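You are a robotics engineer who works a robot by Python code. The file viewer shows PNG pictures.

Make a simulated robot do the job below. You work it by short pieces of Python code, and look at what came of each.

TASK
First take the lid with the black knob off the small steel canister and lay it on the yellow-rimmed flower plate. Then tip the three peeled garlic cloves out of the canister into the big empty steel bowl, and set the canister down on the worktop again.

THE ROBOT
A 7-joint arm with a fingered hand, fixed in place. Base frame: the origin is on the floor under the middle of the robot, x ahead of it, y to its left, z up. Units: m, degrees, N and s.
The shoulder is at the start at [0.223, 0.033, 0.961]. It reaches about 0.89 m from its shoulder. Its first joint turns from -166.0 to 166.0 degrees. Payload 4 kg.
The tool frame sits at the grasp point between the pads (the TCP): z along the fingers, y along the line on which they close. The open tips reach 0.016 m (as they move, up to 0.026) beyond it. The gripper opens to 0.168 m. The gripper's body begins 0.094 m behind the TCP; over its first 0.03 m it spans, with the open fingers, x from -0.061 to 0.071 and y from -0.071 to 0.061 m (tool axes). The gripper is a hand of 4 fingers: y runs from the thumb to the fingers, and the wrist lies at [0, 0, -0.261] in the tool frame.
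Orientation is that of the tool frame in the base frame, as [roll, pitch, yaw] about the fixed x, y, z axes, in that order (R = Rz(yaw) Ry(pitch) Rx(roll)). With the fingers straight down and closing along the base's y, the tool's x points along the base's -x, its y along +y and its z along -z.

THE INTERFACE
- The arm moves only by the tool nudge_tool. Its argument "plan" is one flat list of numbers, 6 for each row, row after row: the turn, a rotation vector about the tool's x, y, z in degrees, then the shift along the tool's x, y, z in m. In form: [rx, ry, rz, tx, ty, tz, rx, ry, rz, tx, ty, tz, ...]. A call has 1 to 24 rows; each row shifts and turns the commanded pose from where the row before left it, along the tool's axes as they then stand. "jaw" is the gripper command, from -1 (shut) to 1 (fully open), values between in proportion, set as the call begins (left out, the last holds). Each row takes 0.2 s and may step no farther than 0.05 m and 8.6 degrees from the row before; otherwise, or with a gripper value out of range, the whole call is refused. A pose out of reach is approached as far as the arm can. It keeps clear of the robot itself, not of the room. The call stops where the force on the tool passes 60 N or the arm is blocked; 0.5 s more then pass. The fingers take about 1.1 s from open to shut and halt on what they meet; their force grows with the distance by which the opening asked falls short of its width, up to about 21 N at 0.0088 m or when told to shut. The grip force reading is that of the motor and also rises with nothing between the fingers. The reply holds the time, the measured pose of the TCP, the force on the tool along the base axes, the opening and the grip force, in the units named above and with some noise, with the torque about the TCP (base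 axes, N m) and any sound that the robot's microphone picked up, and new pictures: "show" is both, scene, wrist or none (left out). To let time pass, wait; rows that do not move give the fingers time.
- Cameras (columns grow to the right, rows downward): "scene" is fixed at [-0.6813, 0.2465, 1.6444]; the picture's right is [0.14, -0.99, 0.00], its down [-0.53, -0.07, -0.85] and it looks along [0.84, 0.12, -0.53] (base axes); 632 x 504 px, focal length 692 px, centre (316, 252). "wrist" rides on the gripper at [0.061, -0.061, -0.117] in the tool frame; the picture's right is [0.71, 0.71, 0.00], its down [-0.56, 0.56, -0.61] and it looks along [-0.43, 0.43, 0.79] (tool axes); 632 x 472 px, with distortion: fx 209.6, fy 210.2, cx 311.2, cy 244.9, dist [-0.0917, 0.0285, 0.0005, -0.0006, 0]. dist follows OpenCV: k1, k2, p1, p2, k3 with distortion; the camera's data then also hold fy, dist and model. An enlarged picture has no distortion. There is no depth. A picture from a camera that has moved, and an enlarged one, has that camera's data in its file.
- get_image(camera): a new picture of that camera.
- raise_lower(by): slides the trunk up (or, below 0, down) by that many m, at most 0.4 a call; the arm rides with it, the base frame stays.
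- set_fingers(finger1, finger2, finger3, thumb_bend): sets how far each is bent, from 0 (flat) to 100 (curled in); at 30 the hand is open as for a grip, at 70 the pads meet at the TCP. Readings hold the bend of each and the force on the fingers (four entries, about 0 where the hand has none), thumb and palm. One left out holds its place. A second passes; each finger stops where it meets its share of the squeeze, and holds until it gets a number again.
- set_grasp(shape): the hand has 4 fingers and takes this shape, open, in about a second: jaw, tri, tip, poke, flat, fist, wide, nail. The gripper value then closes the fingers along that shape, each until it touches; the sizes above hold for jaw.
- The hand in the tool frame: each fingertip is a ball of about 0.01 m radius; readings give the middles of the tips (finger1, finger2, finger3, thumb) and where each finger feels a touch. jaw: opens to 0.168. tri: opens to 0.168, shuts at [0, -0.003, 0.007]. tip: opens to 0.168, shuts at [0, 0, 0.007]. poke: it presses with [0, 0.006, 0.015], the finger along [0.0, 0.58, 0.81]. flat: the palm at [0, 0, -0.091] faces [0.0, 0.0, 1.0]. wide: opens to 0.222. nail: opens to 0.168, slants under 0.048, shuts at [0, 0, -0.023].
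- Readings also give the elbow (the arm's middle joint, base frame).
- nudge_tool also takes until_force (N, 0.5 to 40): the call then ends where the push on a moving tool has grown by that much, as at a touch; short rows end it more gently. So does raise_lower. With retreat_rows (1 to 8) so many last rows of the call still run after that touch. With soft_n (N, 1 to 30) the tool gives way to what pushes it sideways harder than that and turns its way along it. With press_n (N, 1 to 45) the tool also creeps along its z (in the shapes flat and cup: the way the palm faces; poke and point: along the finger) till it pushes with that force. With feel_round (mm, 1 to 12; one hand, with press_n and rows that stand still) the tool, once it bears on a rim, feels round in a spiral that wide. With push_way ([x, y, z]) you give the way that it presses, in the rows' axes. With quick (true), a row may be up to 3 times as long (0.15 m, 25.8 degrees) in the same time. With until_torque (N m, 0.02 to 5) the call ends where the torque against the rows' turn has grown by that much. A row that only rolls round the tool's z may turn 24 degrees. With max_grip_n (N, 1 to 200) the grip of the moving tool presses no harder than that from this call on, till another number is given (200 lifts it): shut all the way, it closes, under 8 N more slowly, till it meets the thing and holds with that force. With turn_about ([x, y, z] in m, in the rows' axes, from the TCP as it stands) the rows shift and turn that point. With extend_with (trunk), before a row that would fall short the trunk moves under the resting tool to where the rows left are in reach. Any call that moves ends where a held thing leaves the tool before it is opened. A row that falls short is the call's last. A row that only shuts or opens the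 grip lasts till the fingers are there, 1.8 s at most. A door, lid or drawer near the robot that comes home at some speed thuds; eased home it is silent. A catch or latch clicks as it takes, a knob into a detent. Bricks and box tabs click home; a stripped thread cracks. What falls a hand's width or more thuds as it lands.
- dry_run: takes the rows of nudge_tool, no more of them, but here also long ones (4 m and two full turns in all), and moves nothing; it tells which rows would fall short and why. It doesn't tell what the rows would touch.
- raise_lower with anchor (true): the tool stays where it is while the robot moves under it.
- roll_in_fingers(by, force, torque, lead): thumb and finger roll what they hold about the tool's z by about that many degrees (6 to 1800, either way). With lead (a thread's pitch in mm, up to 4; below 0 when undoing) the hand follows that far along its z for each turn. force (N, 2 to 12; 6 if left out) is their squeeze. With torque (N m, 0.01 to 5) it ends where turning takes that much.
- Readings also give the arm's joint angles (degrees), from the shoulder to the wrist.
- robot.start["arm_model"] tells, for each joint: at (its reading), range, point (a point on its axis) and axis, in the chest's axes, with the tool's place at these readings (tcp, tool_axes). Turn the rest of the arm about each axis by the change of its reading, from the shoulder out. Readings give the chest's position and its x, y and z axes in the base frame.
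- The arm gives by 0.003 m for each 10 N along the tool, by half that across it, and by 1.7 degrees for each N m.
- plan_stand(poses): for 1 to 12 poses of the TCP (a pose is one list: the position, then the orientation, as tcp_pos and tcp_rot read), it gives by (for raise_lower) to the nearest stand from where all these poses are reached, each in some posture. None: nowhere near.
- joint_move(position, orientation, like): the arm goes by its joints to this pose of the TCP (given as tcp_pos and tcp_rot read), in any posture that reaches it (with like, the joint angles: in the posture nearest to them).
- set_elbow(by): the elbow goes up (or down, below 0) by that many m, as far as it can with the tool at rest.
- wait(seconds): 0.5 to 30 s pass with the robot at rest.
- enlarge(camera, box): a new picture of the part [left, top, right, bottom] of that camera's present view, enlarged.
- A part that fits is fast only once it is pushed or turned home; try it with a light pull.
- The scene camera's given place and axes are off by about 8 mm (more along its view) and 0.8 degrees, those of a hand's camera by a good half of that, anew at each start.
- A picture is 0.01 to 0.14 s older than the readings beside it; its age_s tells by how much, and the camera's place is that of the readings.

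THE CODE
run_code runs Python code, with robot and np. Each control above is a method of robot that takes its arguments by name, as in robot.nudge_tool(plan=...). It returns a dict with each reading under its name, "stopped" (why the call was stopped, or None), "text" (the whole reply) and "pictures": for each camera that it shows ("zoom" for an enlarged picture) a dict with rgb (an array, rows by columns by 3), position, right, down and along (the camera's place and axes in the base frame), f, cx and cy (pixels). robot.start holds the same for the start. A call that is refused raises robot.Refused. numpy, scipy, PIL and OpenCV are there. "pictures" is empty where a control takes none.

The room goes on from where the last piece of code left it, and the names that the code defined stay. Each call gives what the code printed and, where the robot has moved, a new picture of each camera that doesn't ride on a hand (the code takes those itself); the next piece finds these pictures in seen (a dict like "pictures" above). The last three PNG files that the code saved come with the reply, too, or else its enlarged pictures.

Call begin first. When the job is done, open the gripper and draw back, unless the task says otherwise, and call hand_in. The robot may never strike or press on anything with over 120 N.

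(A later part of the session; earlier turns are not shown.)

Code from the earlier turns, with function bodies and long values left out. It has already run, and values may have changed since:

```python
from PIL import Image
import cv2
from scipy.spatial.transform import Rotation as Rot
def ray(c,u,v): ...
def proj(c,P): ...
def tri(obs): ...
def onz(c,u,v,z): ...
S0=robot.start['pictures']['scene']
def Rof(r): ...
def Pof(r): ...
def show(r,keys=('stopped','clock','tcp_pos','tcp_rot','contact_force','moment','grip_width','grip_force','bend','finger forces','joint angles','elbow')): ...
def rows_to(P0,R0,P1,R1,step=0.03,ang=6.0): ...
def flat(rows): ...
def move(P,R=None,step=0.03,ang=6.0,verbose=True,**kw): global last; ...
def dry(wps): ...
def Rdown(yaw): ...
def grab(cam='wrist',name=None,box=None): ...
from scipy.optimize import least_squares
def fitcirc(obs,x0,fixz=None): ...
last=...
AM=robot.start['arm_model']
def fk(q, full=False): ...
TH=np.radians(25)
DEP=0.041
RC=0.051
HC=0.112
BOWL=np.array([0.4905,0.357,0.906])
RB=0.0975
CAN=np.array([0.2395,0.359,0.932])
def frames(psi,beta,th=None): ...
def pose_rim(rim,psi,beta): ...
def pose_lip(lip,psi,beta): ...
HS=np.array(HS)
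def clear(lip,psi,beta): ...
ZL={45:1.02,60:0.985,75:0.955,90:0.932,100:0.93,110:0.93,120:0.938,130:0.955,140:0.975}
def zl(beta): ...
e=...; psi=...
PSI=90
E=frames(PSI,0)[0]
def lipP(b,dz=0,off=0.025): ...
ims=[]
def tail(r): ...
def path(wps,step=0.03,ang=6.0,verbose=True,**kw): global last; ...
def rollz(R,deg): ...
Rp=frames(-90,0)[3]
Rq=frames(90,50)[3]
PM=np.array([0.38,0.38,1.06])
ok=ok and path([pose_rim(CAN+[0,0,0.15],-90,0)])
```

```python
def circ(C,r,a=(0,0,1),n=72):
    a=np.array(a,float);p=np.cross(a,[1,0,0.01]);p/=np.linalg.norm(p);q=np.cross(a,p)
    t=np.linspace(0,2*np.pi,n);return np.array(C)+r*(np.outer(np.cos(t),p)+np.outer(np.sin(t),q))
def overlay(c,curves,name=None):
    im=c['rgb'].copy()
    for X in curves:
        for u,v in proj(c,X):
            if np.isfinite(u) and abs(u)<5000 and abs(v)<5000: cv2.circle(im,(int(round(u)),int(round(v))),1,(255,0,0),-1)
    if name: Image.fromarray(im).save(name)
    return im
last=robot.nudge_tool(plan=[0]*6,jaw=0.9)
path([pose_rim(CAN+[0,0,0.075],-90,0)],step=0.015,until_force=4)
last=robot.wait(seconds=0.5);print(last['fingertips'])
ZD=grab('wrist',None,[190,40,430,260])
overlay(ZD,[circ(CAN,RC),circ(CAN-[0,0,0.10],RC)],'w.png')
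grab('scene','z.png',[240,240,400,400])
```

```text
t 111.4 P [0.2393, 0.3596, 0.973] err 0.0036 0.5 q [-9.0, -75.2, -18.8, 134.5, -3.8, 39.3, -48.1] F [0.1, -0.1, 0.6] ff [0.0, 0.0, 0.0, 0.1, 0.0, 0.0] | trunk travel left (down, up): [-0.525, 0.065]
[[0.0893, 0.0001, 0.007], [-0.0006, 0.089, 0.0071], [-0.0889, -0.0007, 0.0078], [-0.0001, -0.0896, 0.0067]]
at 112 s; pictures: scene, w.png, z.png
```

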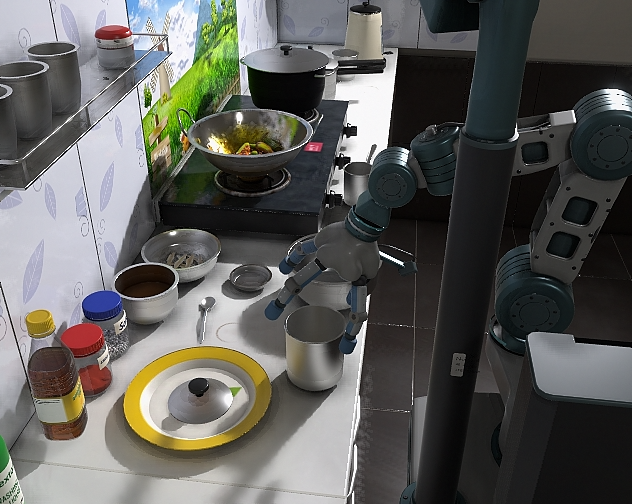

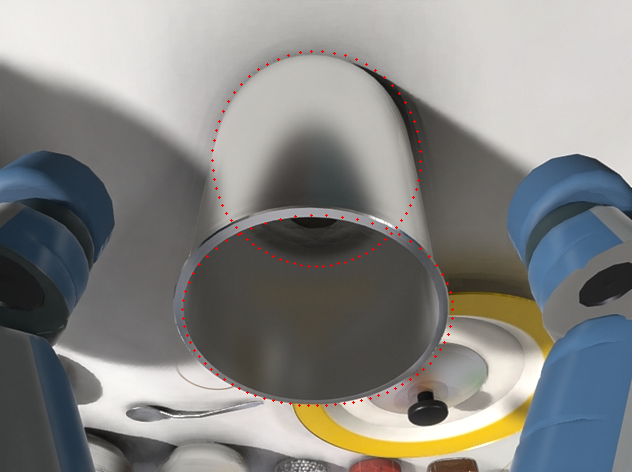

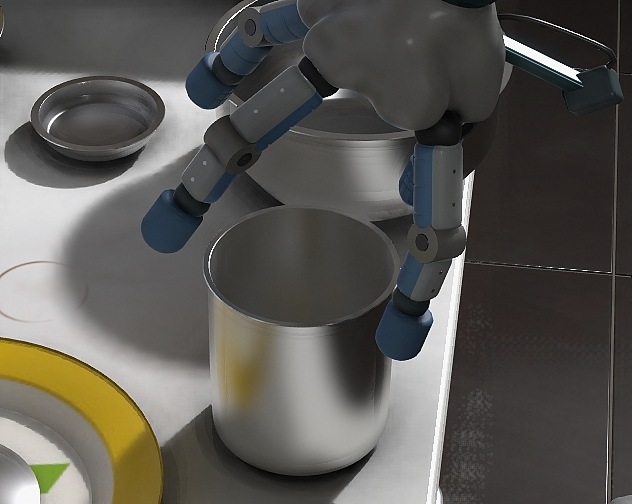

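```python
CAN=np.array([0.2402,0.359,0.932])
path([pose_rim(CAN+[0,0,0.015],-90,0)],step=0.01,until_force=4)
path([pose_rim(CAN,-90,0)],step=0.005,until_force=4)
path([pose_rim(CAN,-90,0)],step=0.005)
a=grab('scene',None,[240,260,400,410]);wa=grab('wrist')
last=robot.nudge_tool(plan=[0]*6,jaw=0.55)
last=robot.nudge_tool(plan=[0]*6,jaw=-1,max_grip_n=7)
last=robot.wait(seconds=1.5);print(last['text'])
b=grab('scene',None,[240,260,400,410]);wb=grab('wrist')
Image.fromarray(np.hstack([a['rgb'],b['rgb']])).save('z.png')
Image.fromarray(np.hstack([overlay(wa,[circ(CAN,RC)]),overlay(wb,[circ(CAN,RC)])])).save('w.png')
```

```text
t 114.7 P [0.2382, 0.3539, 0.9112] err 0.0031 0.3 q [-4.9, -80.9, -10.2, 140.7, -2.2, 24.5, -47.7] F [-1.0, 0.6, 0.2] ff [0.0, 0.0, 0.0, 0.0, 0.1, 0.1] | trunk travel left (down, up): [-0.525, 0.065]
t 115.8 P [0.2422, 0.3553, 0.8975] err 0.0021 0.2 q [-5.3, -80.3, -7.9, 141.7, -1.8, 21.2, -48.3] F [-0.1, -0.4, -0.2] ff [0.1, 0.0, 0.1, 0.0, 0.1, 0.0] | trunk travel left (down, up): [-0.525, 0.065]
t 116.4 P [0.2404, 0.3568, 0.8954] err 0.0021 0.3 q [-5.5, -80.4, -7.8, 141.6, -1.6, 21.1, -48.1] F [0.0, 0.5, 0.0] ff [0.1, 0.1, 0.0, 0.0, 0.1, 0.0] | trunk travel left (down, up): [-0.525, 0.065]
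clock: 121.7
tcp_pos: [0.2406, 0.3563, 0.8966]
tcp_rot: [162.2, 17.2, -137.4]
contact_force: [0.2, -0.1, -0.1]
mean force: [0.01, -0.61, 0.04]
moment: [-0.07, 0.0, -0.02]
grip_width: 0.0984
grip_force: 6.9
shape: jaw
bend: [47.0, 44.0, 45.0, 47.0]
finger forces: [5.0, 5.2, 4.9, 0.1, 5.1, 0.1]
fingertips: [[0.0584, -0.0006, 0.0073], [-0.0008, 0.0623, 0.0075], [-0.0612, 0.0003, 0.0077], [0.0001, -0.0559, 0.0062]]
touch: [[0.0507, 0.0, 0.0091], [-0.0016, 0.061, -0.0193], [-0.0592, 0.0016, -0.0195], [0.0007, -0.0487, 0.0078]]
joint angles: [-5.6, -80.2, -7.6, 141.3, -1.8, 21.7, -48.4]
elbow: [0.2273, 0.0179, 1.3065]
trunk travel left (down, up): [-0.525, 0.065]
chest position: [0.0012, -0.0002, 1.0412]
chest axes: [[1.0, 0.0, 0.0], [0.0, 1.0, -0.0001], [0.0, 0.0001, 1.0]]
at 122 s; pictures: scene, z.png, w.png
```

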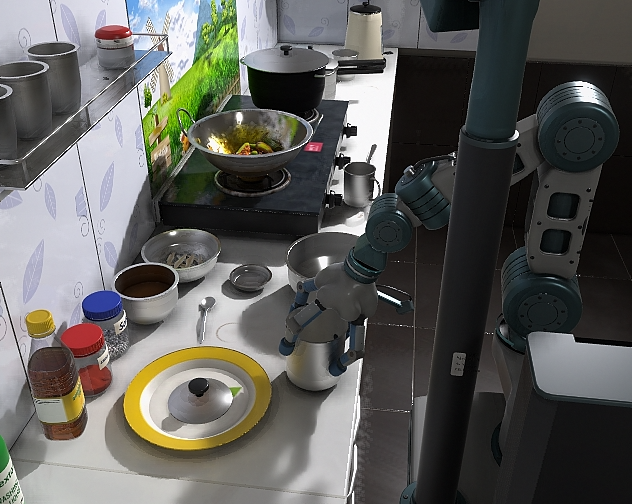

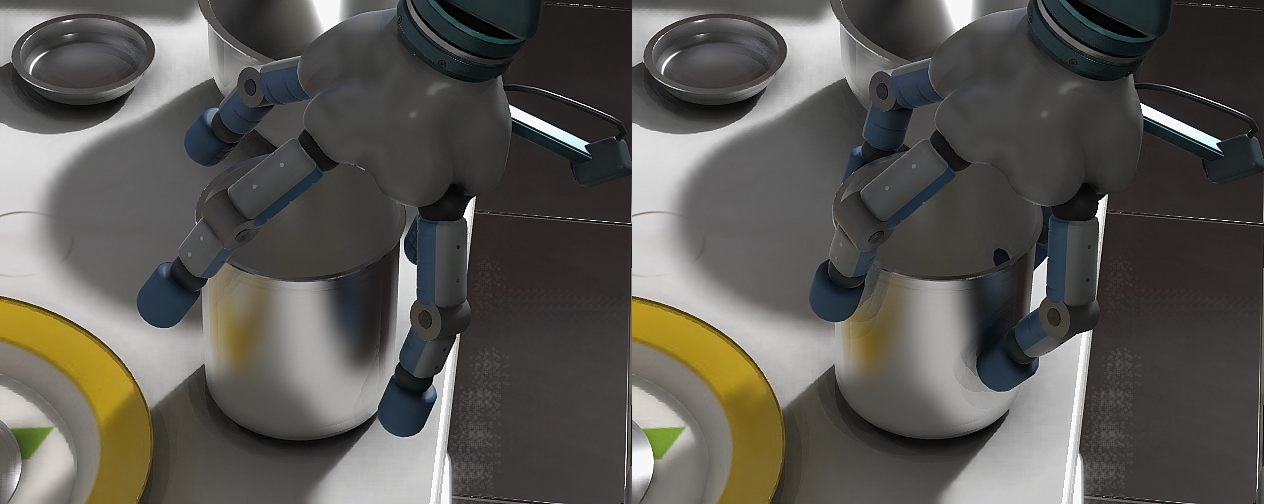

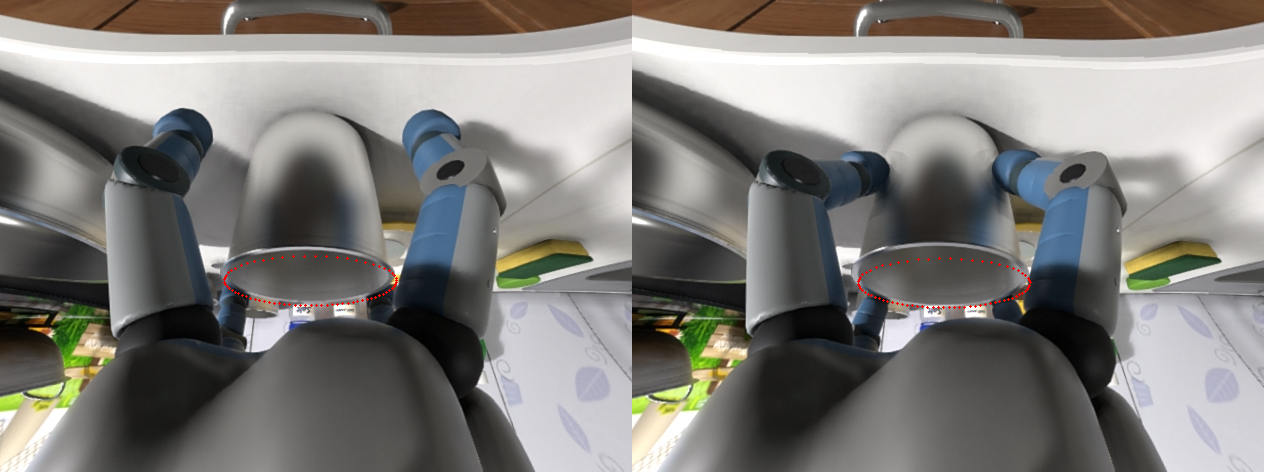

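```python
PG,RG=Pof(last),Rof(last)
last=robot.nudge_tool(plan=[0]*12,jaw=-1,max_grip_n=13)
last=robot.wait(seconds=1);print(last['text'])
a=grab('scene',None,[240,260,400,410]);wa=grab('wrist')
path([(PG+[0,0,0.02],RG)],step=0.004)
last=robot.wait(seconds=2);print(last['text'])
b=grab('scene',None,[240,260,400,410]);wb=grab('wrist')
Image.fromarray(np.hstack([a['rgb'],b['rgb']])).save('z.png')
Image.fromarray(np.hstack([overlay(wa,[circ(CAN,RC)]),overlay(wb,[circ(CAN+Pof(last)-PG,RC)])])).save('w.png')
```

```text
clock: 123.6
tcp_pos: [0.2407, 0.3566, 0.8963]
tcp_rot: [162.1, 17.2, -137.4]
contact_force: [0.9, -0.5, 0.5]
mean force: [-0.12, -0.16, -0.14]
moment: [-0.02, -0.01, 0.03]
grip_width: 0.0903
grip_force: 13.3
shape: jaw
bend: [49.0, 47.0, 48.0, 49.0]
finger forces: [10.6, 5.2, 6.4, 0.0, 10.0, 0.1]
fingertips: [[0.054, 0.0001, 0.0066], [-0.0003, 0.0572, 0.0065], [-0.0559, 0.0004, 0.0053], [0.0011, -0.0528, 0.0064]]
touch: [[0.0483, -0.0002, 0.0073], [-0.0003, 0.0499, 0.005], [-0.0485, 0.0002, 0.0054], [0.0004, -0.0454, 0.0069]]
joint angles: [-5.5, -80.3, -7.6, 141.4, -1.8, 21.5, -48.4]
elbow: [0.2273, 0.0179, 1.3065]
trunk travel left (down, up): [-0.525, 0.065]
chest position: [0.0012, -0.0001, 1.0411]
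chest axes: [[1.0, 0.0, 0.0], [0.0, 1.0, -0.0002], [0.0, 0.0002, 1.0]]
t 125.3 P [0.2408, 0.3571, 0.9159] err 0.0011 0.1 q [-5.3, -80.6, -10.6, 139.4, -1.9, 26.5, -48.2] F [-0.9, 0.0, -2.4] ff [8.5, 6.2, 8.6, 0.0, 6.4, 0.1] | touch: [[0.0425, -0.0005, 0.0056], [-0.0002, 0.0528, 0.0075], [-0.0528, -0.0002, 0.0061], [0.0005, -0.0419, 0.0068]] / trunk travel left (down, up): [-0.525, 0.065]
clock: 127.3
tcp_pos: [0.2407, 0.357, 0.9157]
tcp_rot: [162.1, 17.2, -137.4]
contact_force: [-0.1, -0.6, -1.1]
mean force: [0.08, 0.22, -1.65]
moment: [-0.05, -0.01, 0.0]
grip_width: 0.0881
grip_force: 12.7
shape: jaw
bend: [51.0, 46.0, 46.0, 50.0]
finger forces: [7.0, 6.9, 8.9, 0.0, 5.5, 0.0]
fingertips: [[0.0499, -0.0003, 0.0059], [0.0003, 0.0606, 0.0066], [-0.059, -0.001, 0.0062], [0.0002, -0.0497, 0.0067]]
touch: [[0.0423, 0.0001, 0.006], [0.0005, 0.0529, 0.0059], [-0.0532, -0.0001, 0.006], [0.0001, -0.0422, 0.0057]]
joint angles: [-5.3, -80.6, -10.6, 139.4, -1.9, 26.5, -48.2]
elbow: [0.2236, 0.0025, 1.3059]
trunk travel left (down, up): [-0.525, 0.065]
chest position: [0.0012, -0.0001, 1.0412]
chest axes: [[1.0, 0.0, 0.0], [0.0, 1.0, -0.0002], [0.0, 0.0002, 1.0]]
at 127 s; pictures: scene, z.png, w.png
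```

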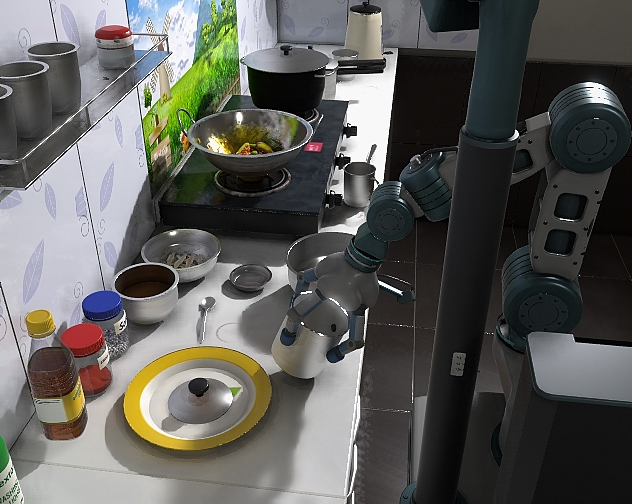

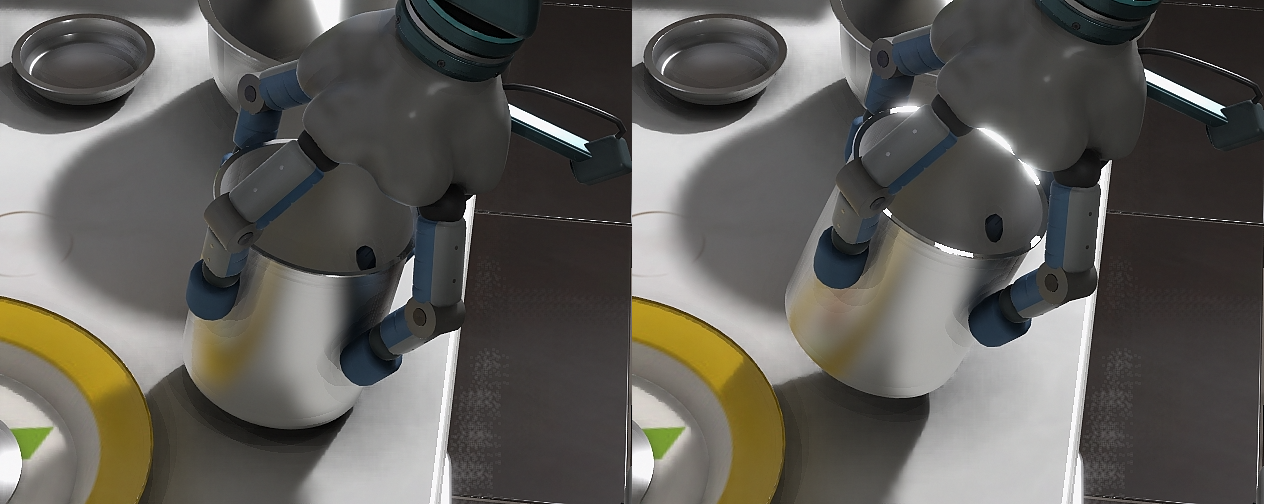

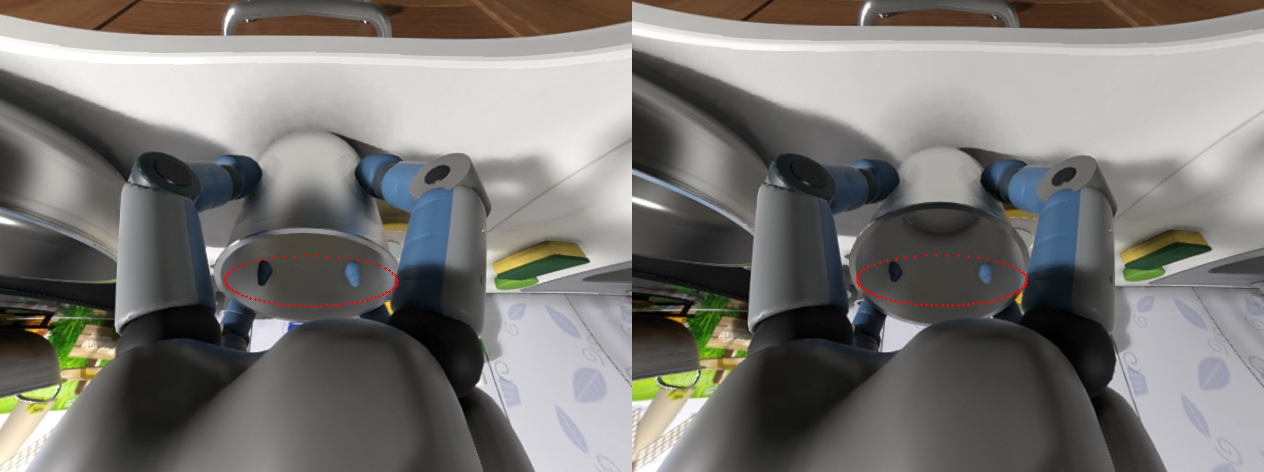

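```python
path([(np.array([0.26,0.357,1.03]),RG)],step=0.012)
last=robot.wait(seconds=2);print(last['text'])
ZH=grab('wrist','w.png',[200,130,430,340])
uv=proj(S0,Pof(last))[0]
SH=grab('scene','z.png',[uv[0]-75,uv[1]-70,uv[0]+85,uv[1]+70])
LH=dict(last)
```

```text
t 129.8 P [0.2573, 0.3557, 1.0299] err 0.0030 0.1 q [-3.6, -76.5, -18.3, 122.1, -6.5, 51.6, -49.1] F [0.5, 0.3, -1.7] ff [5.9, 8.2, 10.6, 0.0, 5.2, 0.0] | touch: [[0.0424, -0.0004, 0.0062], [0.0014, 0.0526, 0.0059], [-0.0518, 0.0003, 0.0061], [0.0002, -0.0425, 0.0063]] / trunk travel left (down, up): [-0.525, 0.065]
clock: 131.8
tcp_pos: [0.2572, 0.3557, 1.0298]
tcp_rot: [162.1, 17.2, -137.4]
contact_force: [-0.1, -0.7, -0.4]
mean force: [0.1, 0.13, -1.41]
moment: [-0.04, 0.01, -0.03]
grip_width: 0.0872
grip_force: 12.9
shape: jaw
bend: [51.0, 46.0, 47.0, 50.0]
finger forces: [5.8, 8.3, 10.7, 0.0, 5.2, 0.1]
fingertips: [[0.0499, -0.0003, 0.0059], [-0.0001, 0.0596, 0.0068], [-0.059, -0.001, 0.0062], [0.0002, -0.0497, 0.0067]]
touch: [[0.0423, 0.0, 0.006], [-0.0008, 0.0533, 0.0063], [-0.0518, 0.0001, 0.0055], [-0.0001, -0.0423, 0.0058]]
joint angles: [-3.6, -76.6, -18.3, 122.2, -6.5, 51.5, -49.1]
elbow: [0.2157, -0.037, 1.3003]
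trunk travel left (down, up): [-0.525, 0.065]
chest position: [0.0012, -0.0001, 1.0412]
chest axes: [[1.0, 0.0, -0.0001], [0.0, 1.0, -0.0002], [0.0001, 0.0002, 1.0]]
at 132 s; pictures: scene, w.png, z.png
```

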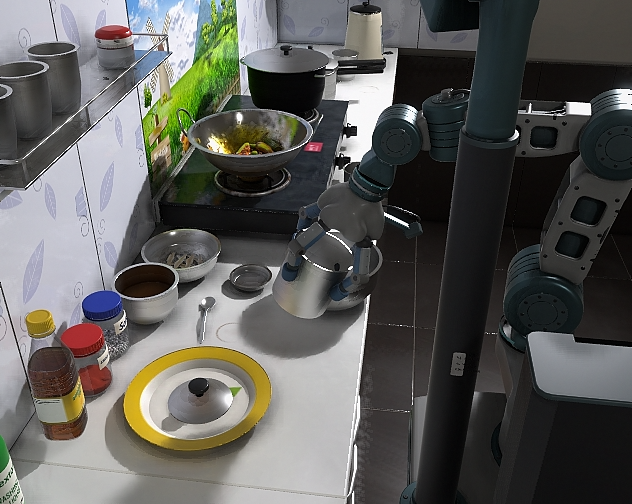

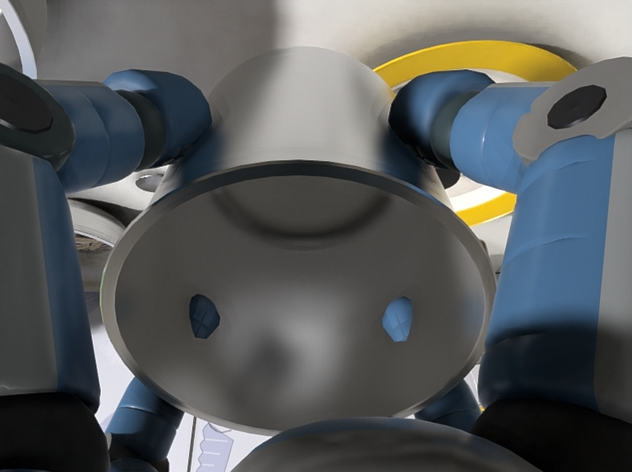

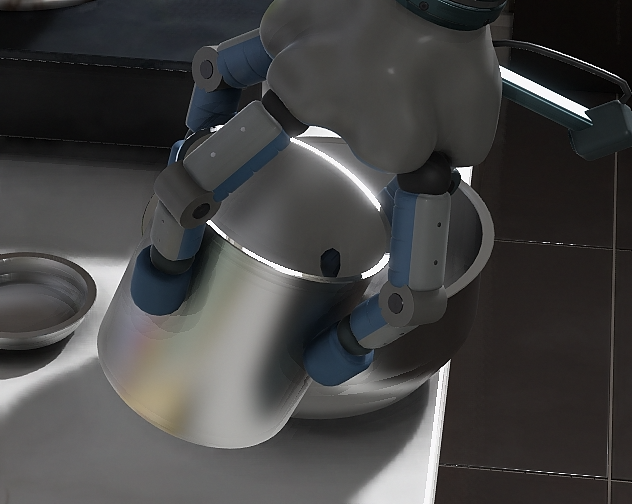

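```python
def fitcan(c,L,rimpts,basepts=()):
    P,R=Pof(L),Rof(L)
    def un(x):
        a=np.array([x[3],x[4],-1.]);a/=np.linalg.norm(a);return x[:3],a
    def res(x):
        C,a=un(x);Cw,aw=P+R@C,R@a;out=[]
        for u,v in rimpts:
            o,d=ray(c,u,v);p=o+d*np.dot(Cw-o,aw)/np.dot(d,aw);out.append(np.linalg.norm(p-Cw)-0.0517)
        for u,v in basepts:
            Cb=Cw-0.102*aw
            o,d=ray(c,u,v);p=o+d*np.dot(Cb-o,aw)/np.dot(d,aw);out.append(0.5*(np.linalg.norm(p-Cb)-0.048))
        return out
    s=least_squares(res,[0,0,-0.035,0,0]);return un(s.x),np.round(s.fun,4)
rp=[(300,160),(101,290),(497,300),(200,423),(250,434),(160,197),(440,203),(455,380),(128,372)]
print(fitcan(ZH,LH,rp));(CT,AT),_=fitcan(ZH,LH,rp,[(300,47),(222,78),(378,76)]);print(CT,AT,_)
P,R=Pof(LH),Rof(LH)
cur=[circ(P+R@CT,0.0517,R@AT),circ(P+R@(CT-0.102*AT),0.048,R@AT)]
Image.fromarray(np.hstack([overlay(ZH,cur),overlay(SH,cur)[:472]])).save('w.png')
```

```text
((array([-0.006 ,  0.0021, -0.0343]), array([ 0.018 ,  0.0271, -0.9995])), array([-0.0001, -0.0003,  0.0005,  0.0008, -0.0004,  0.0005, -0.0004,
       -0.0002, -0.0003]))
[-0.006   0.0019 -0.0345] [ 0.0104  0.0247 -0.9996] [-0.0001 -0.0005  0.0003  0.001  -0.0003  0.0004 -0.0003 -0.0006 -0.0003
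  0.0001 -0.0004  0.0008]
at 132 s; pictures: w.png
```

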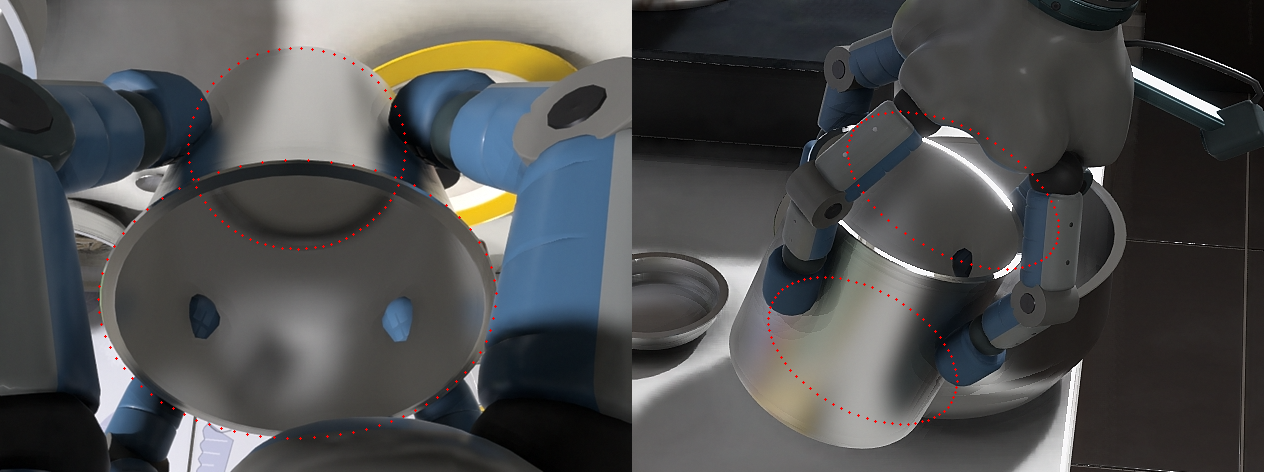

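```python
TH=0.0;CT=np.array([-0.005,0.0045,-0.034]);RC=0.0515
def pose_rim(rim,psi,beta):
    e,a,d,R=frames(psi,beta);return rim-R@CT,R
OFF=0.032
for psi in [90]:
    e=frames(psi,0)[0]
    for beta in [40,50,60,70,80,90,95,100,105,110,115,120,125,130,140]:
        for z_ in np.arange(0.90,1.08,0.002):
            lip=np.r_[(BOWL+OFF*e)[:2],z_]
            if min(clear(lip,psi,beta))>0.016: break
        print(beta,round(z_,3),np.round(clear(lip,psi,beta),3),pose_lip(lip,psi,beta)[0])
def ik(P,R,q0,dz=0):
    lo=np.array(AM['range'])[:,0];hi=np.array(AM['range'])[:,1]
    def res(q):
        p,r=fk(q);return np.r_[(p+[0,0,1.041+dz]-P)*10,Rot.from_matrix(r.T@R).as_rotvec(),1e-4*(q-q0)]
    s=least_squares(res,np.clip(q0,lo+1,hi-1),bounds=(lo,hi));return s.x,np.abs(s.fun[:6]).max()
ZL={25:1.06,45:1.02,60:0.985,75:0.955,90:0.935,100:0.935,110:0.955,120:0.98,130:1.005,140:1.03}
for psi in [90,75]:
  for dz in [0,-0.12,-0.22]:
    q=np.array([50,-88,35,70,-45,20,120.]);e=frames(psi,0)[0];print('psi',psi,'dz',dz)
    for b in [60,90,110,130,140]:
        P,R=pose_lip(np.r_[(BOWL+OFF*e)[:2],zl(b)],psi,b);q,er=ik(P,R,q,dz);print('  ',b,np.round(q),round(er,3))
```

```text
40 1.008 [0.017 0.065] [0.4909 0.4555 1.0194]
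50 0.982 [0.016 0.046] [0.4909 0.4525 1.0047]
60 0.962 [0.016 0.033] [0.4909 0.4476 0.9954]
70 0.948 [0.018 0.026] [0.4909 0.4409 0.9911]
80 0.934 [0.016 0.02 ] [0.4909 0.4326 0.9854]
90 0.924 [0.018 0.017] [0.4909 0.423  0.9822]
95 0.92 [0.019 0.016] [0.4909 0.4178 0.981 ]
100 0.93 [0.034 0.017] [0.4909 0.4124 0.9932]
105 0.94 [0.048 0.016] [0.4909 0.4068 1.005 ]
110 0.952 [0.064 0.018] [0.4909 0.401  1.0183]
115 0.962 [0.076 0.017] [0.4909 0.3952 1.0291]
120 0.976 [0.09  0.016] [0.4909 0.3893 1.0434]
125 1.004 [0.115 0.017] [0.4909 0.3835 1.0712]
130 1.026 [0.134 0.017] [0.4909 0.3776 1.0925]
140 1.08 [0.184 0.012] [0.4909 0.3663 1.1435]
psi 90 dz 0
   60 [ 47. -88.  42.  69. -43.  15. 119.] 0.0
   90 [ 60. -93.  63.  68. -64. -21.  99.] 0.0
   110 [ 59. -91.  78.  55. -81. -36.  89.] 0.0
   130 [ 60. -93.  96.  22. -84. -50.  97.] 0.0
   140 [ 53. -89. 104.   9. -84. -58.  99.] 0.0
psi 90 dz -0.12
   60 [ 36. -76.  33.  59. -49.  29. 133.] 0.0
   90 [ 57. -90.  46.  72. -60. -15. 111.] 0.0
   110 [ 60. -92.  58.  66. -74. -34. 101.] 0.0
   130 [ 60. -94.  70.  48. -84. -50.  97.] 0.0
   140 [ 59. -95.  77.  35. -84. -58.  99.] 0.0
psi 90 dz -0.22
   60 [ 13. -46.  27.  45. -68.  39. 155.] 0.0
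   90 [ 40. -72.  27.  81. -59. -10. 119.] 0.0
   110 [ 45. -76.  37.  81. -71. -32. 107.] 0.0
   130 [ 46. -79.  47.  71. -84. -50.  98.] 0.0
   140 [ 49. -85.  54.  58. -84. -58.  99.] 0.0
psi 75 dz 0
   60 [ 51. -98.  38.  76. -25.   9. 124.] 0.0
   90 [  69. -107.   57.   78.  -46.  -35.  104.] 0.0
   110 [  73. -109.   74.   62.  -66.  -49.   91.] 0.0
   130 [  70. -107.   89.   38.  -78.  -61.   85.] 0.0
   140 [  63. -103.   96.   24.  -81.  -68.   84.] 0.0
psi 75 dz -0.12
   60 [ 44. -90.  29.  66. -27.  26. 133.] 0.0
   90 [  65. -105.   39.   81.  -40.  -25.  116.] 0.0
   110 [  72. -108.   52.   75.  -56.  -46.  103.] 0.0
   130 [  72. -110.   65.   57.  -70.  -60.   95.] 0.0
   140 [  69. -108.   72.   45.  -74.  -67.   92.] 0.0
psi 75 dz -0.22
   60 [ 29. -73.  24.  52. -37.  42. 145.] 0.0
   90 [ 56. -97.  26.  81. -35. -14. 125.] 0.0
   110 [  62. -101.   35.   82.  -47.  -40.  115.] 0.0
   130 [  64. -103.   45.   71.  -59.  -58.  106.] 0.0
   140 [  63. -103.   51.   61.  -63.  -66.  102.] 0.0
at 132 s; pictures: none, as the robot has not moved
```

```python
ZL={25:1.07,45:1.02,60:0.985,70:0.965,80:0.945,90:0.932,95:0.93,100:0.933,105:0.941,110:0.952,115:0.963,120:0.977,125:0.995,130:1.015}
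def lipP(b,dz=0,off=OFF): return pose_lip(np.r_[(BOWL+off*E)[:2],zl(b)+dz],PSI,b)
PM=np.array([0.35,0.37,1.07])
R25=frames(90,25)[3]
ok=path([(PM,RG)],step=0.02)
ok=ok and path([(PM,rollz(RG,90)),(PM,R25)],ang=7.6)
ok=ok and path([(PM+[0.03,0.02,0],frames(90,60)[3])],ang=4)
if ok: dry([lipP(60,0.04)]+[lipP(b) for b in range(70,131,10)])
ok=ok and path([lipP(62,0.04)],step=0.015)
grab('wrist','w.png',[200,130,430,340]);grab('scene','z.png',[250,150,470,330]);print(last['fingertips'])
```

```text
t 133.5 P [0.3515, 0.3706, 1.0695] err 0.0017 0.5 q [1.7, -60.6, -5.4, 102.3, -24.5, 59.3, -52.1] F [-0.4, 0.4, -1.0] ff [5.7, 7.9, 10.5, 0.1, 4.9, 0.0] | touch: [[0.0443, 0.0002, 0.0064], [0.0004, 0.0539, 0.0049], [-0.052, 0.0002, 0.0062], [0.0015, -0.0426, 0.0056]] / trunk travel left (down, up): [-0.525, 0.065]
t 138.9 P [0.3488, 0.3692, 1.0716] err 0.0022 0.2 q [-1.6, -55.9, -7.8, 104.4, -26.4, 59.3, 127.9] F [-0.6, -0.5, -0.7] ff [4.7, 7.8, 10.6, 0.1, 5.0, 0.0] | touch: [[0.0433, -0.0002, 0.0069], [0.0001, 0.0522, 0.006], [-0.0515, 0.001, 0.0059], [0.0005, -0.0426, 0.0058]] / trunk travel left (down, up): [-0.525, 0.065]
t 141.2 P [0.3804, 0.3916, 1.0717] err 0.0024 0.2 q [13.8, -54.8, -6.6, 127.0, -41.3, 8.3, 112.2] F [0.1, -1.3, -2.4] ff [4.8, 8.6, 10.8, 0.0, 4.7, 0.0] | touch: [[0.0433, -0.0007, 0.0067], [0.0004, 0.053, 0.0056], [-0.0517, 0.0007, 0.0056], [-0.0003, -0.042, 0.0059]] / trunk travel left (down, up): [-0.525, 0.065]
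every row is in reach
fingertips at the last pose, as now bent (base frame): [[0.528, 0.359, 1.113], [0.534, 0.409, 1.052], [0.451, 0.408, 1.053], [0.456, 0.359, 1.112]]
t 143.5 P [0.4892, 0.4458, 1.0542] err 0.0028 0.2 q [8.6, -41.6, 17.4, 103.6, -48.6, 8.9, 109.1] F [-0.6, 1.2, -0.9] ff [5.1, 8.9, 10.6, 0.0, 5.0, 0.1] | touch: [[0.0437, 0.0003, 0.0064], [-0.0007, 0.0526, 0.0053], [-0.0505, 0.0002, 0.0065], [0.0001, -0.0424, 0.0062]] / trunk travel left (down, up): [-0.525, 0.065]
[[0.051, -0.0005, 0.0061], [0.0002, 0.0595, 0.0077], [-0.0579, 0.0002, 0.0067], [0.0006, -0.0498, 0.0053]]
at 144 s; pictures: scene, w.png, z.png
```

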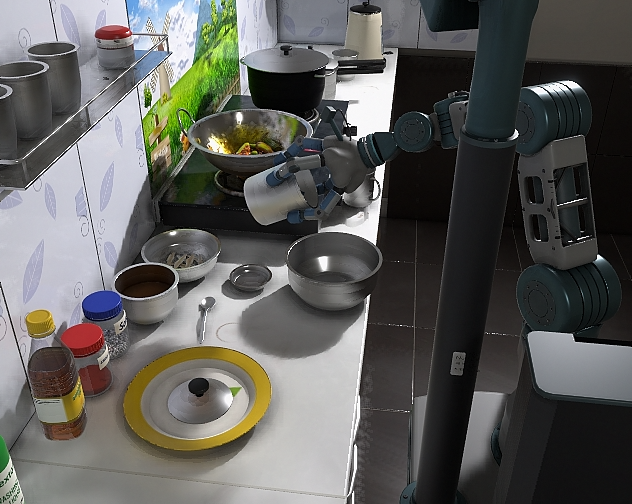

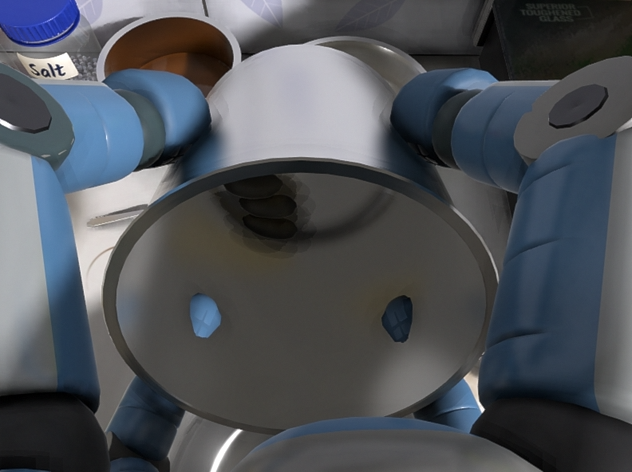

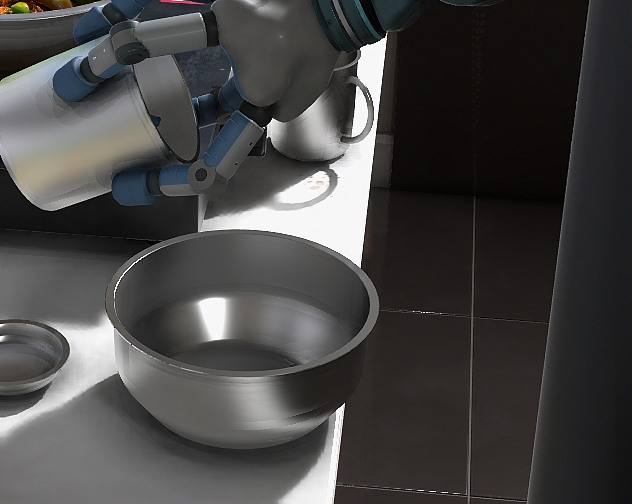

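```python
ok=path([lipP(70,0.025),lipP(78,0.018),lipP(85,0.012)],step=0.008,ang=2.5)
def look(n=''):
    w=grab('wrist',None,[180,130,450,360]);s_=grab('scene',None,[245,175,425,320])
    im=np.hstack([w['rgb'],s_['rgb'][:472]]);Image.fromarray(im).save(f'p{n}.png');return w,s_
look();print(last['fingertips'])
```

```text
t 146.2 P [0.493, 0.4274, 1.0082] err 0.0035 0.2 q [19.7, -47.2, 40.4, 108.9, -70.6, -20.5, 80.3] F [-0.5, -0.1, -1.3] ff [4.8, 9.0, 10.5, 0.1, 4.6, 0.0] | touch: [[0.0446, -0.0007, 0.0073], [0.0001, 0.0531, 0.0058], [-0.0506, 0.0004, 0.006], [-0.0003, -0.0418, 0.0057]] / trunk travel left (down, up): [-0.525, 0.065]
[[0.0507, -0.0002, 0.0075], [0.0002, 0.0595, 0.0077], [-0.0579, 0.0002, 0.0067], [0.0006, -0.0498, 0.0053]]
at 146 s; pictures: scene, p.png
```

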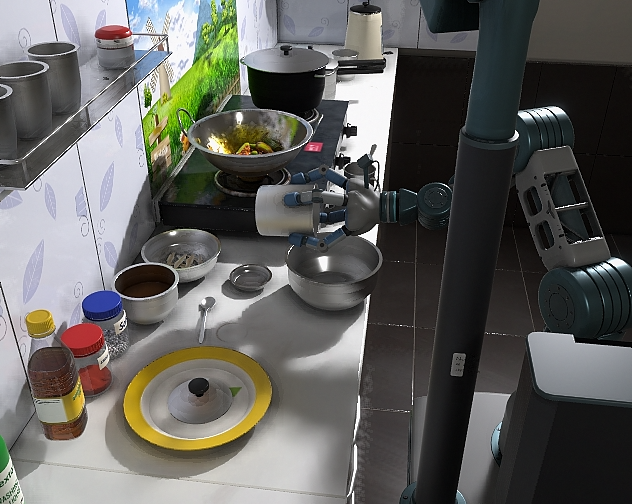

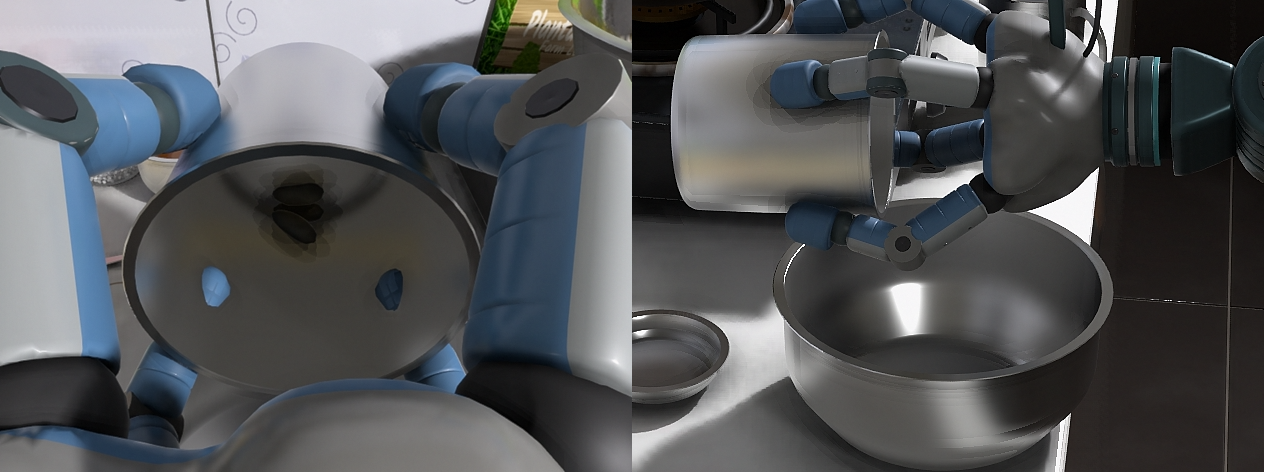

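```python
ims=[]
for b in [92,97,101,105]:
    ok=path([lipP(b,0.0 if b>93 else 0.003)],step=0.004,ang=1.2)
    w,s_=look();ims.append(np.hstack([w['rgb'],s_['rgb'][:472]]))
    if not ok: break
Image.fromarray(np.vstack(ims[:2])).save('p1.png');Image.fromarray(np.vstack(ims[-2:])).save('p.png')
```

```text
t 147.9 P [0.4921, 0.4225, 0.9924] err 0.0023 0.3 q [24.5, -52.1, 52.0, 103.5, -79.8, -26.0, 71.6] F [0.0, -0.3, -1.2] ff [4.8, 9.0, 10.6, 0.1, 4.6, 0.0] | touch: [[0.0438, 0.0007, 0.006], [0.0005, 0.0532, 0.0061], [-0.0507, -0.0007, 0.0067], [-0.0004, -0.042, 0.0055]] / trunk travel left (down, up): [-0.525, 0.065]
t 149.4 P [0.4907, 0.4148, 0.9928] err 0.0009 0.2 q [35.6, -65.1, 61.9, 90.9, -82.2, -29.3, 72.5] F [1.2, -0.1, -3.0] ff [5.1, 9.0, 10.7, 0.0, 4.6, 0.0] | touch: [[0.0443, -0.0004, 0.0062], [-0.0003, 0.0529, 0.0059], [-0.0519, 0.0003, 0.0055], [0.0001, -0.0419, 0.0067]] / trunk travel left (down, up): [-0.525, 0.065]
t 150.7 P [0.4902, 0.4116, 0.9977] err 0.0009 0.2 q [41.7, -72.1, 67.0, 82.1, -83.9, -31.6, 74.6] F [0.2, -0.4, -0.5] ff [4.9, 8.4, 10.8, 0.1, 4.7, 0.0] | touch: [[0.0444, 0.0003, 0.0063], [0.0004, 0.0526, 0.006], [-0.0512, 0.0001, 0.0063], [-0.0006, -0.0417, 0.0063]] / trunk travel left (down, up): [-0.534, 0.056]
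t 152.0 P [0.4911, 0.407, 1.0055] err 0.0006 0.2 q [49.0, -80.0, 70.7, 72.5, -83.7, -33.6, 79.7] F [0.5, 0.0, -1.8] ff [5.0, 9.0, 10.9, 0.1, 4.7, 0.0] | touch: [[0.0431, 0.0003, 0.0061], [0.0003, 0.053, 0.006], [-0.0506, -0.0003, 0.0061], [0.0005, -0.0422, 0.0061]] / trunk travel left (down, up): [-0.534, 0.056]
at 152 s; pictures: scene, p1.png, p.png
```

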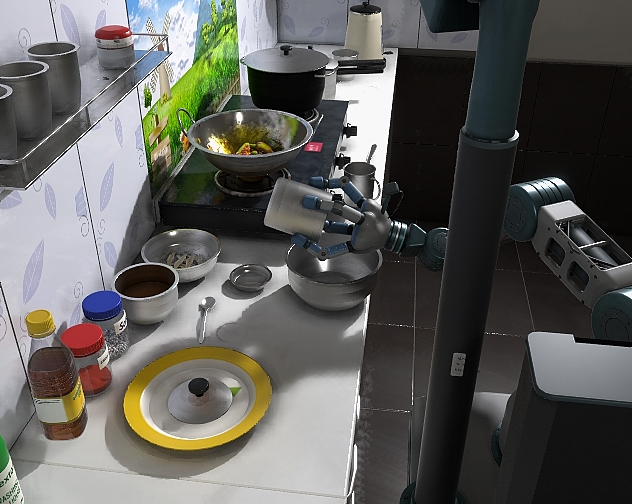

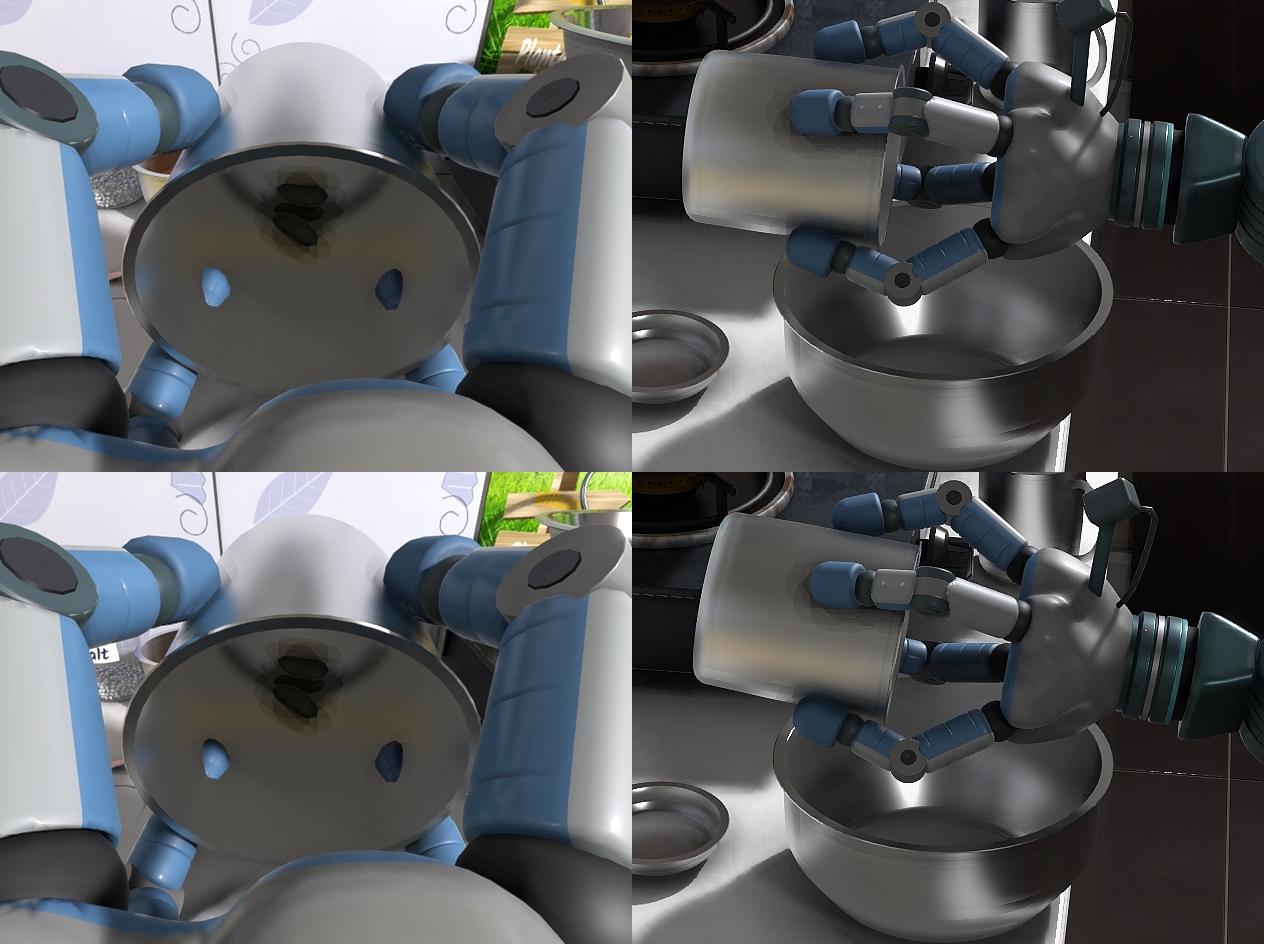

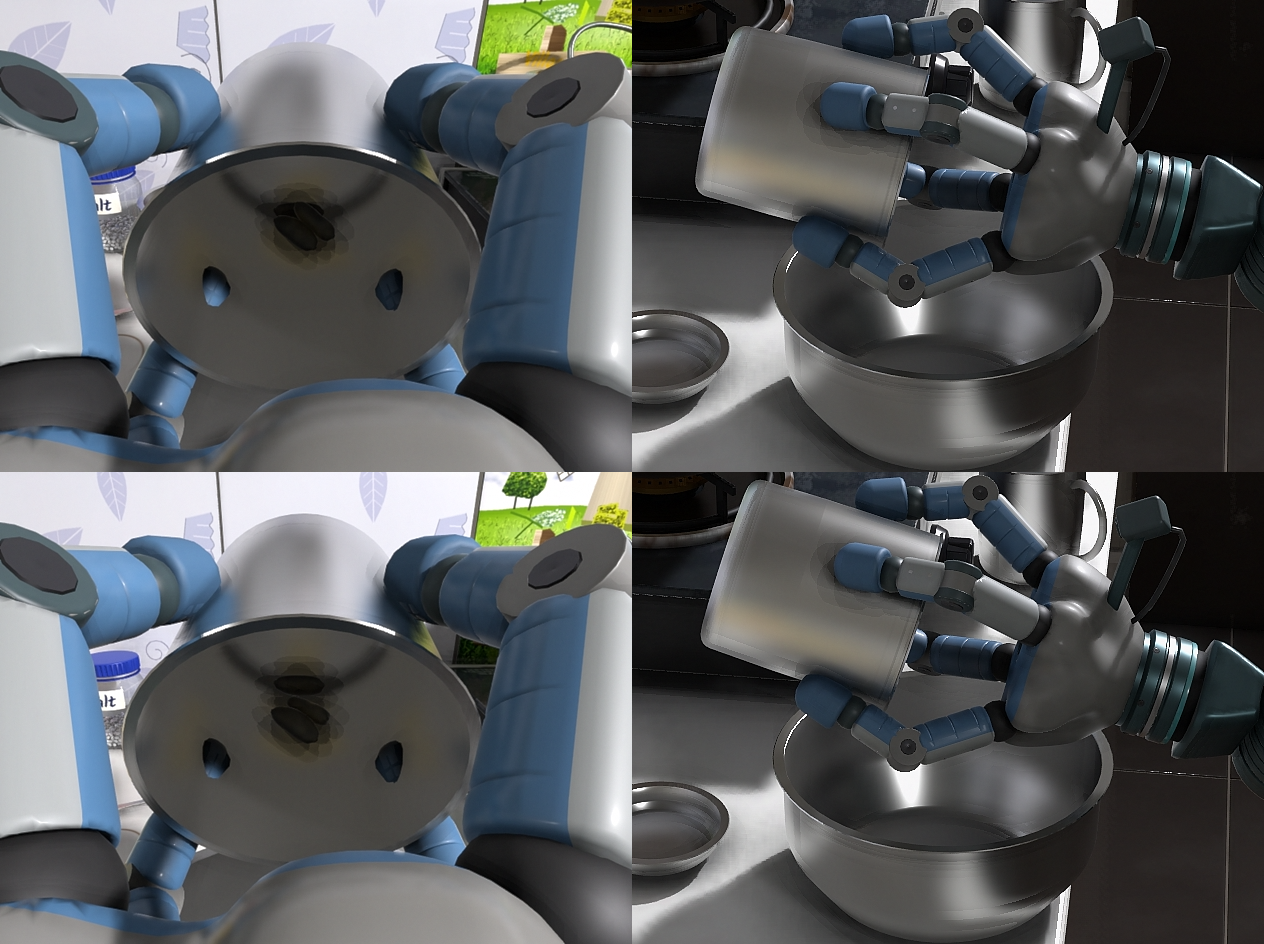

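```python
last=robot.raise_lower(by=-0.11,anchor=True);show(last);print(tail(last))
ims=[]
w,s_=look();ims.append(np.hstack([w['rgb'],s_['rgb'][:472]]))
dry([lipP(b) for b in range(110,131,5)])
for b in [109,112,115]:
    ok=path([lipP(b)],step=0.003,ang=0.8)
    w,s_=look();ims.append(np.hstack([w['rgb'],s_['rgb'][:472]]))
    if not ok: break
Image.fromarray(np.vstack(ims[:2])).save('p1.png');Image.fromarray(np.vstack(ims[-2:])).save('p.png')
```

```text
stopped: None | clock: 154.4 | tcp_pos: [0.4918, 0.406, 1.0072] | tcp_rot: [-69.3, -42.9, -14.4] | contact_force: [1.6, 0.0, -1.3] | moment: [-0.05, 0.01, 0.01] | grip_width: 0.0877 | grip_force: 13.3 | bend: [50.0, 46.0, 47.0, 50.0] | finger forces: [4.8, 8.9, 10.5, 0.1, 4.8, 0.0] | joint angles: [50.2, -81.4, 52.2, 79.7, -76.5, -31.8, 92.9] | elbow: [0.3678, -0.0065, 1.066]
touch: [[0.0431, -0.0005, 0.007], [0.0001, 0.0526, 0.0053], [-0.0504, 0.0007, 0.0062], [-0.0003, -0.0415, 0.0064]] / trunk travel left (down, up): [-0.414, 0.176]
every row is in reach
fingertips at the last pose, as now bent (base frame): [[0.526, 0.36, 1.112], [0.532, 0.41, 1.053], [0.449, 0.409, 1.053], [0.454, 0.36, 1.111]]
t 155.9 P [0.4892, 0.4038, 1.016] err 0.0023 0.2 q [51.5, -83.1, 52.7, 77.2, -78.1, -34.6, 93.3] F [-0.4, -0.1, -1.3] ff [4.8, 8.9, 10.4, 0.1, 4.9, 0.0] | touch: [[0.0439, 0.0004, 0.0054], [0.0, 0.0519, 0.0065], [-0.0512, -0.0003, 0.0066], [0.001, -0.0426, 0.0055]] / trunk travel left (down, up): [-0.414, 0.176]
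t 157.2 P [0.4924, 0.3974, 1.0212] err 0.0028 0.1 q [51.4, -82.6, 53.0, 75.8, -80.0, -36.4, 93.4] F [1.0, 0.1, -1.0] ff [5.2, 9.0, 10.7, 0.0, 4.8, 0.0] | touch: [[0.0441, -0.0001, 0.0064], [0.001, 0.052, 0.0052], [-0.0509, -0.0002, 0.0056], [0.0, -0.0429, 0.0052]] / trunk travel left (down, up): [-0.402, 0.188] / heard: thud, thud
t 158.9 P [0.4903, 0.3958, 1.0301] err 0.0008 0.3 q [51.4, -83.2, 54.5, 74.6, -82.3, -39.3, 91.3] F [-0.2, 0.5, -2.3] ff [5.6, 9.0, 10.7, 0.0, 4.8, 0.0] | touch: [[0.0437, 0.0, 0.0073], [0.0004, 0.0528, 0.0054], [-0.0511, 0.0001, 0.0062], [-0.0005, -0.0426, 0.0054]] / trunk travel left (down, up): [-0.392, 0.198] / heard: thud
at 159 s; pictures: scene, p1.png, p.png
```

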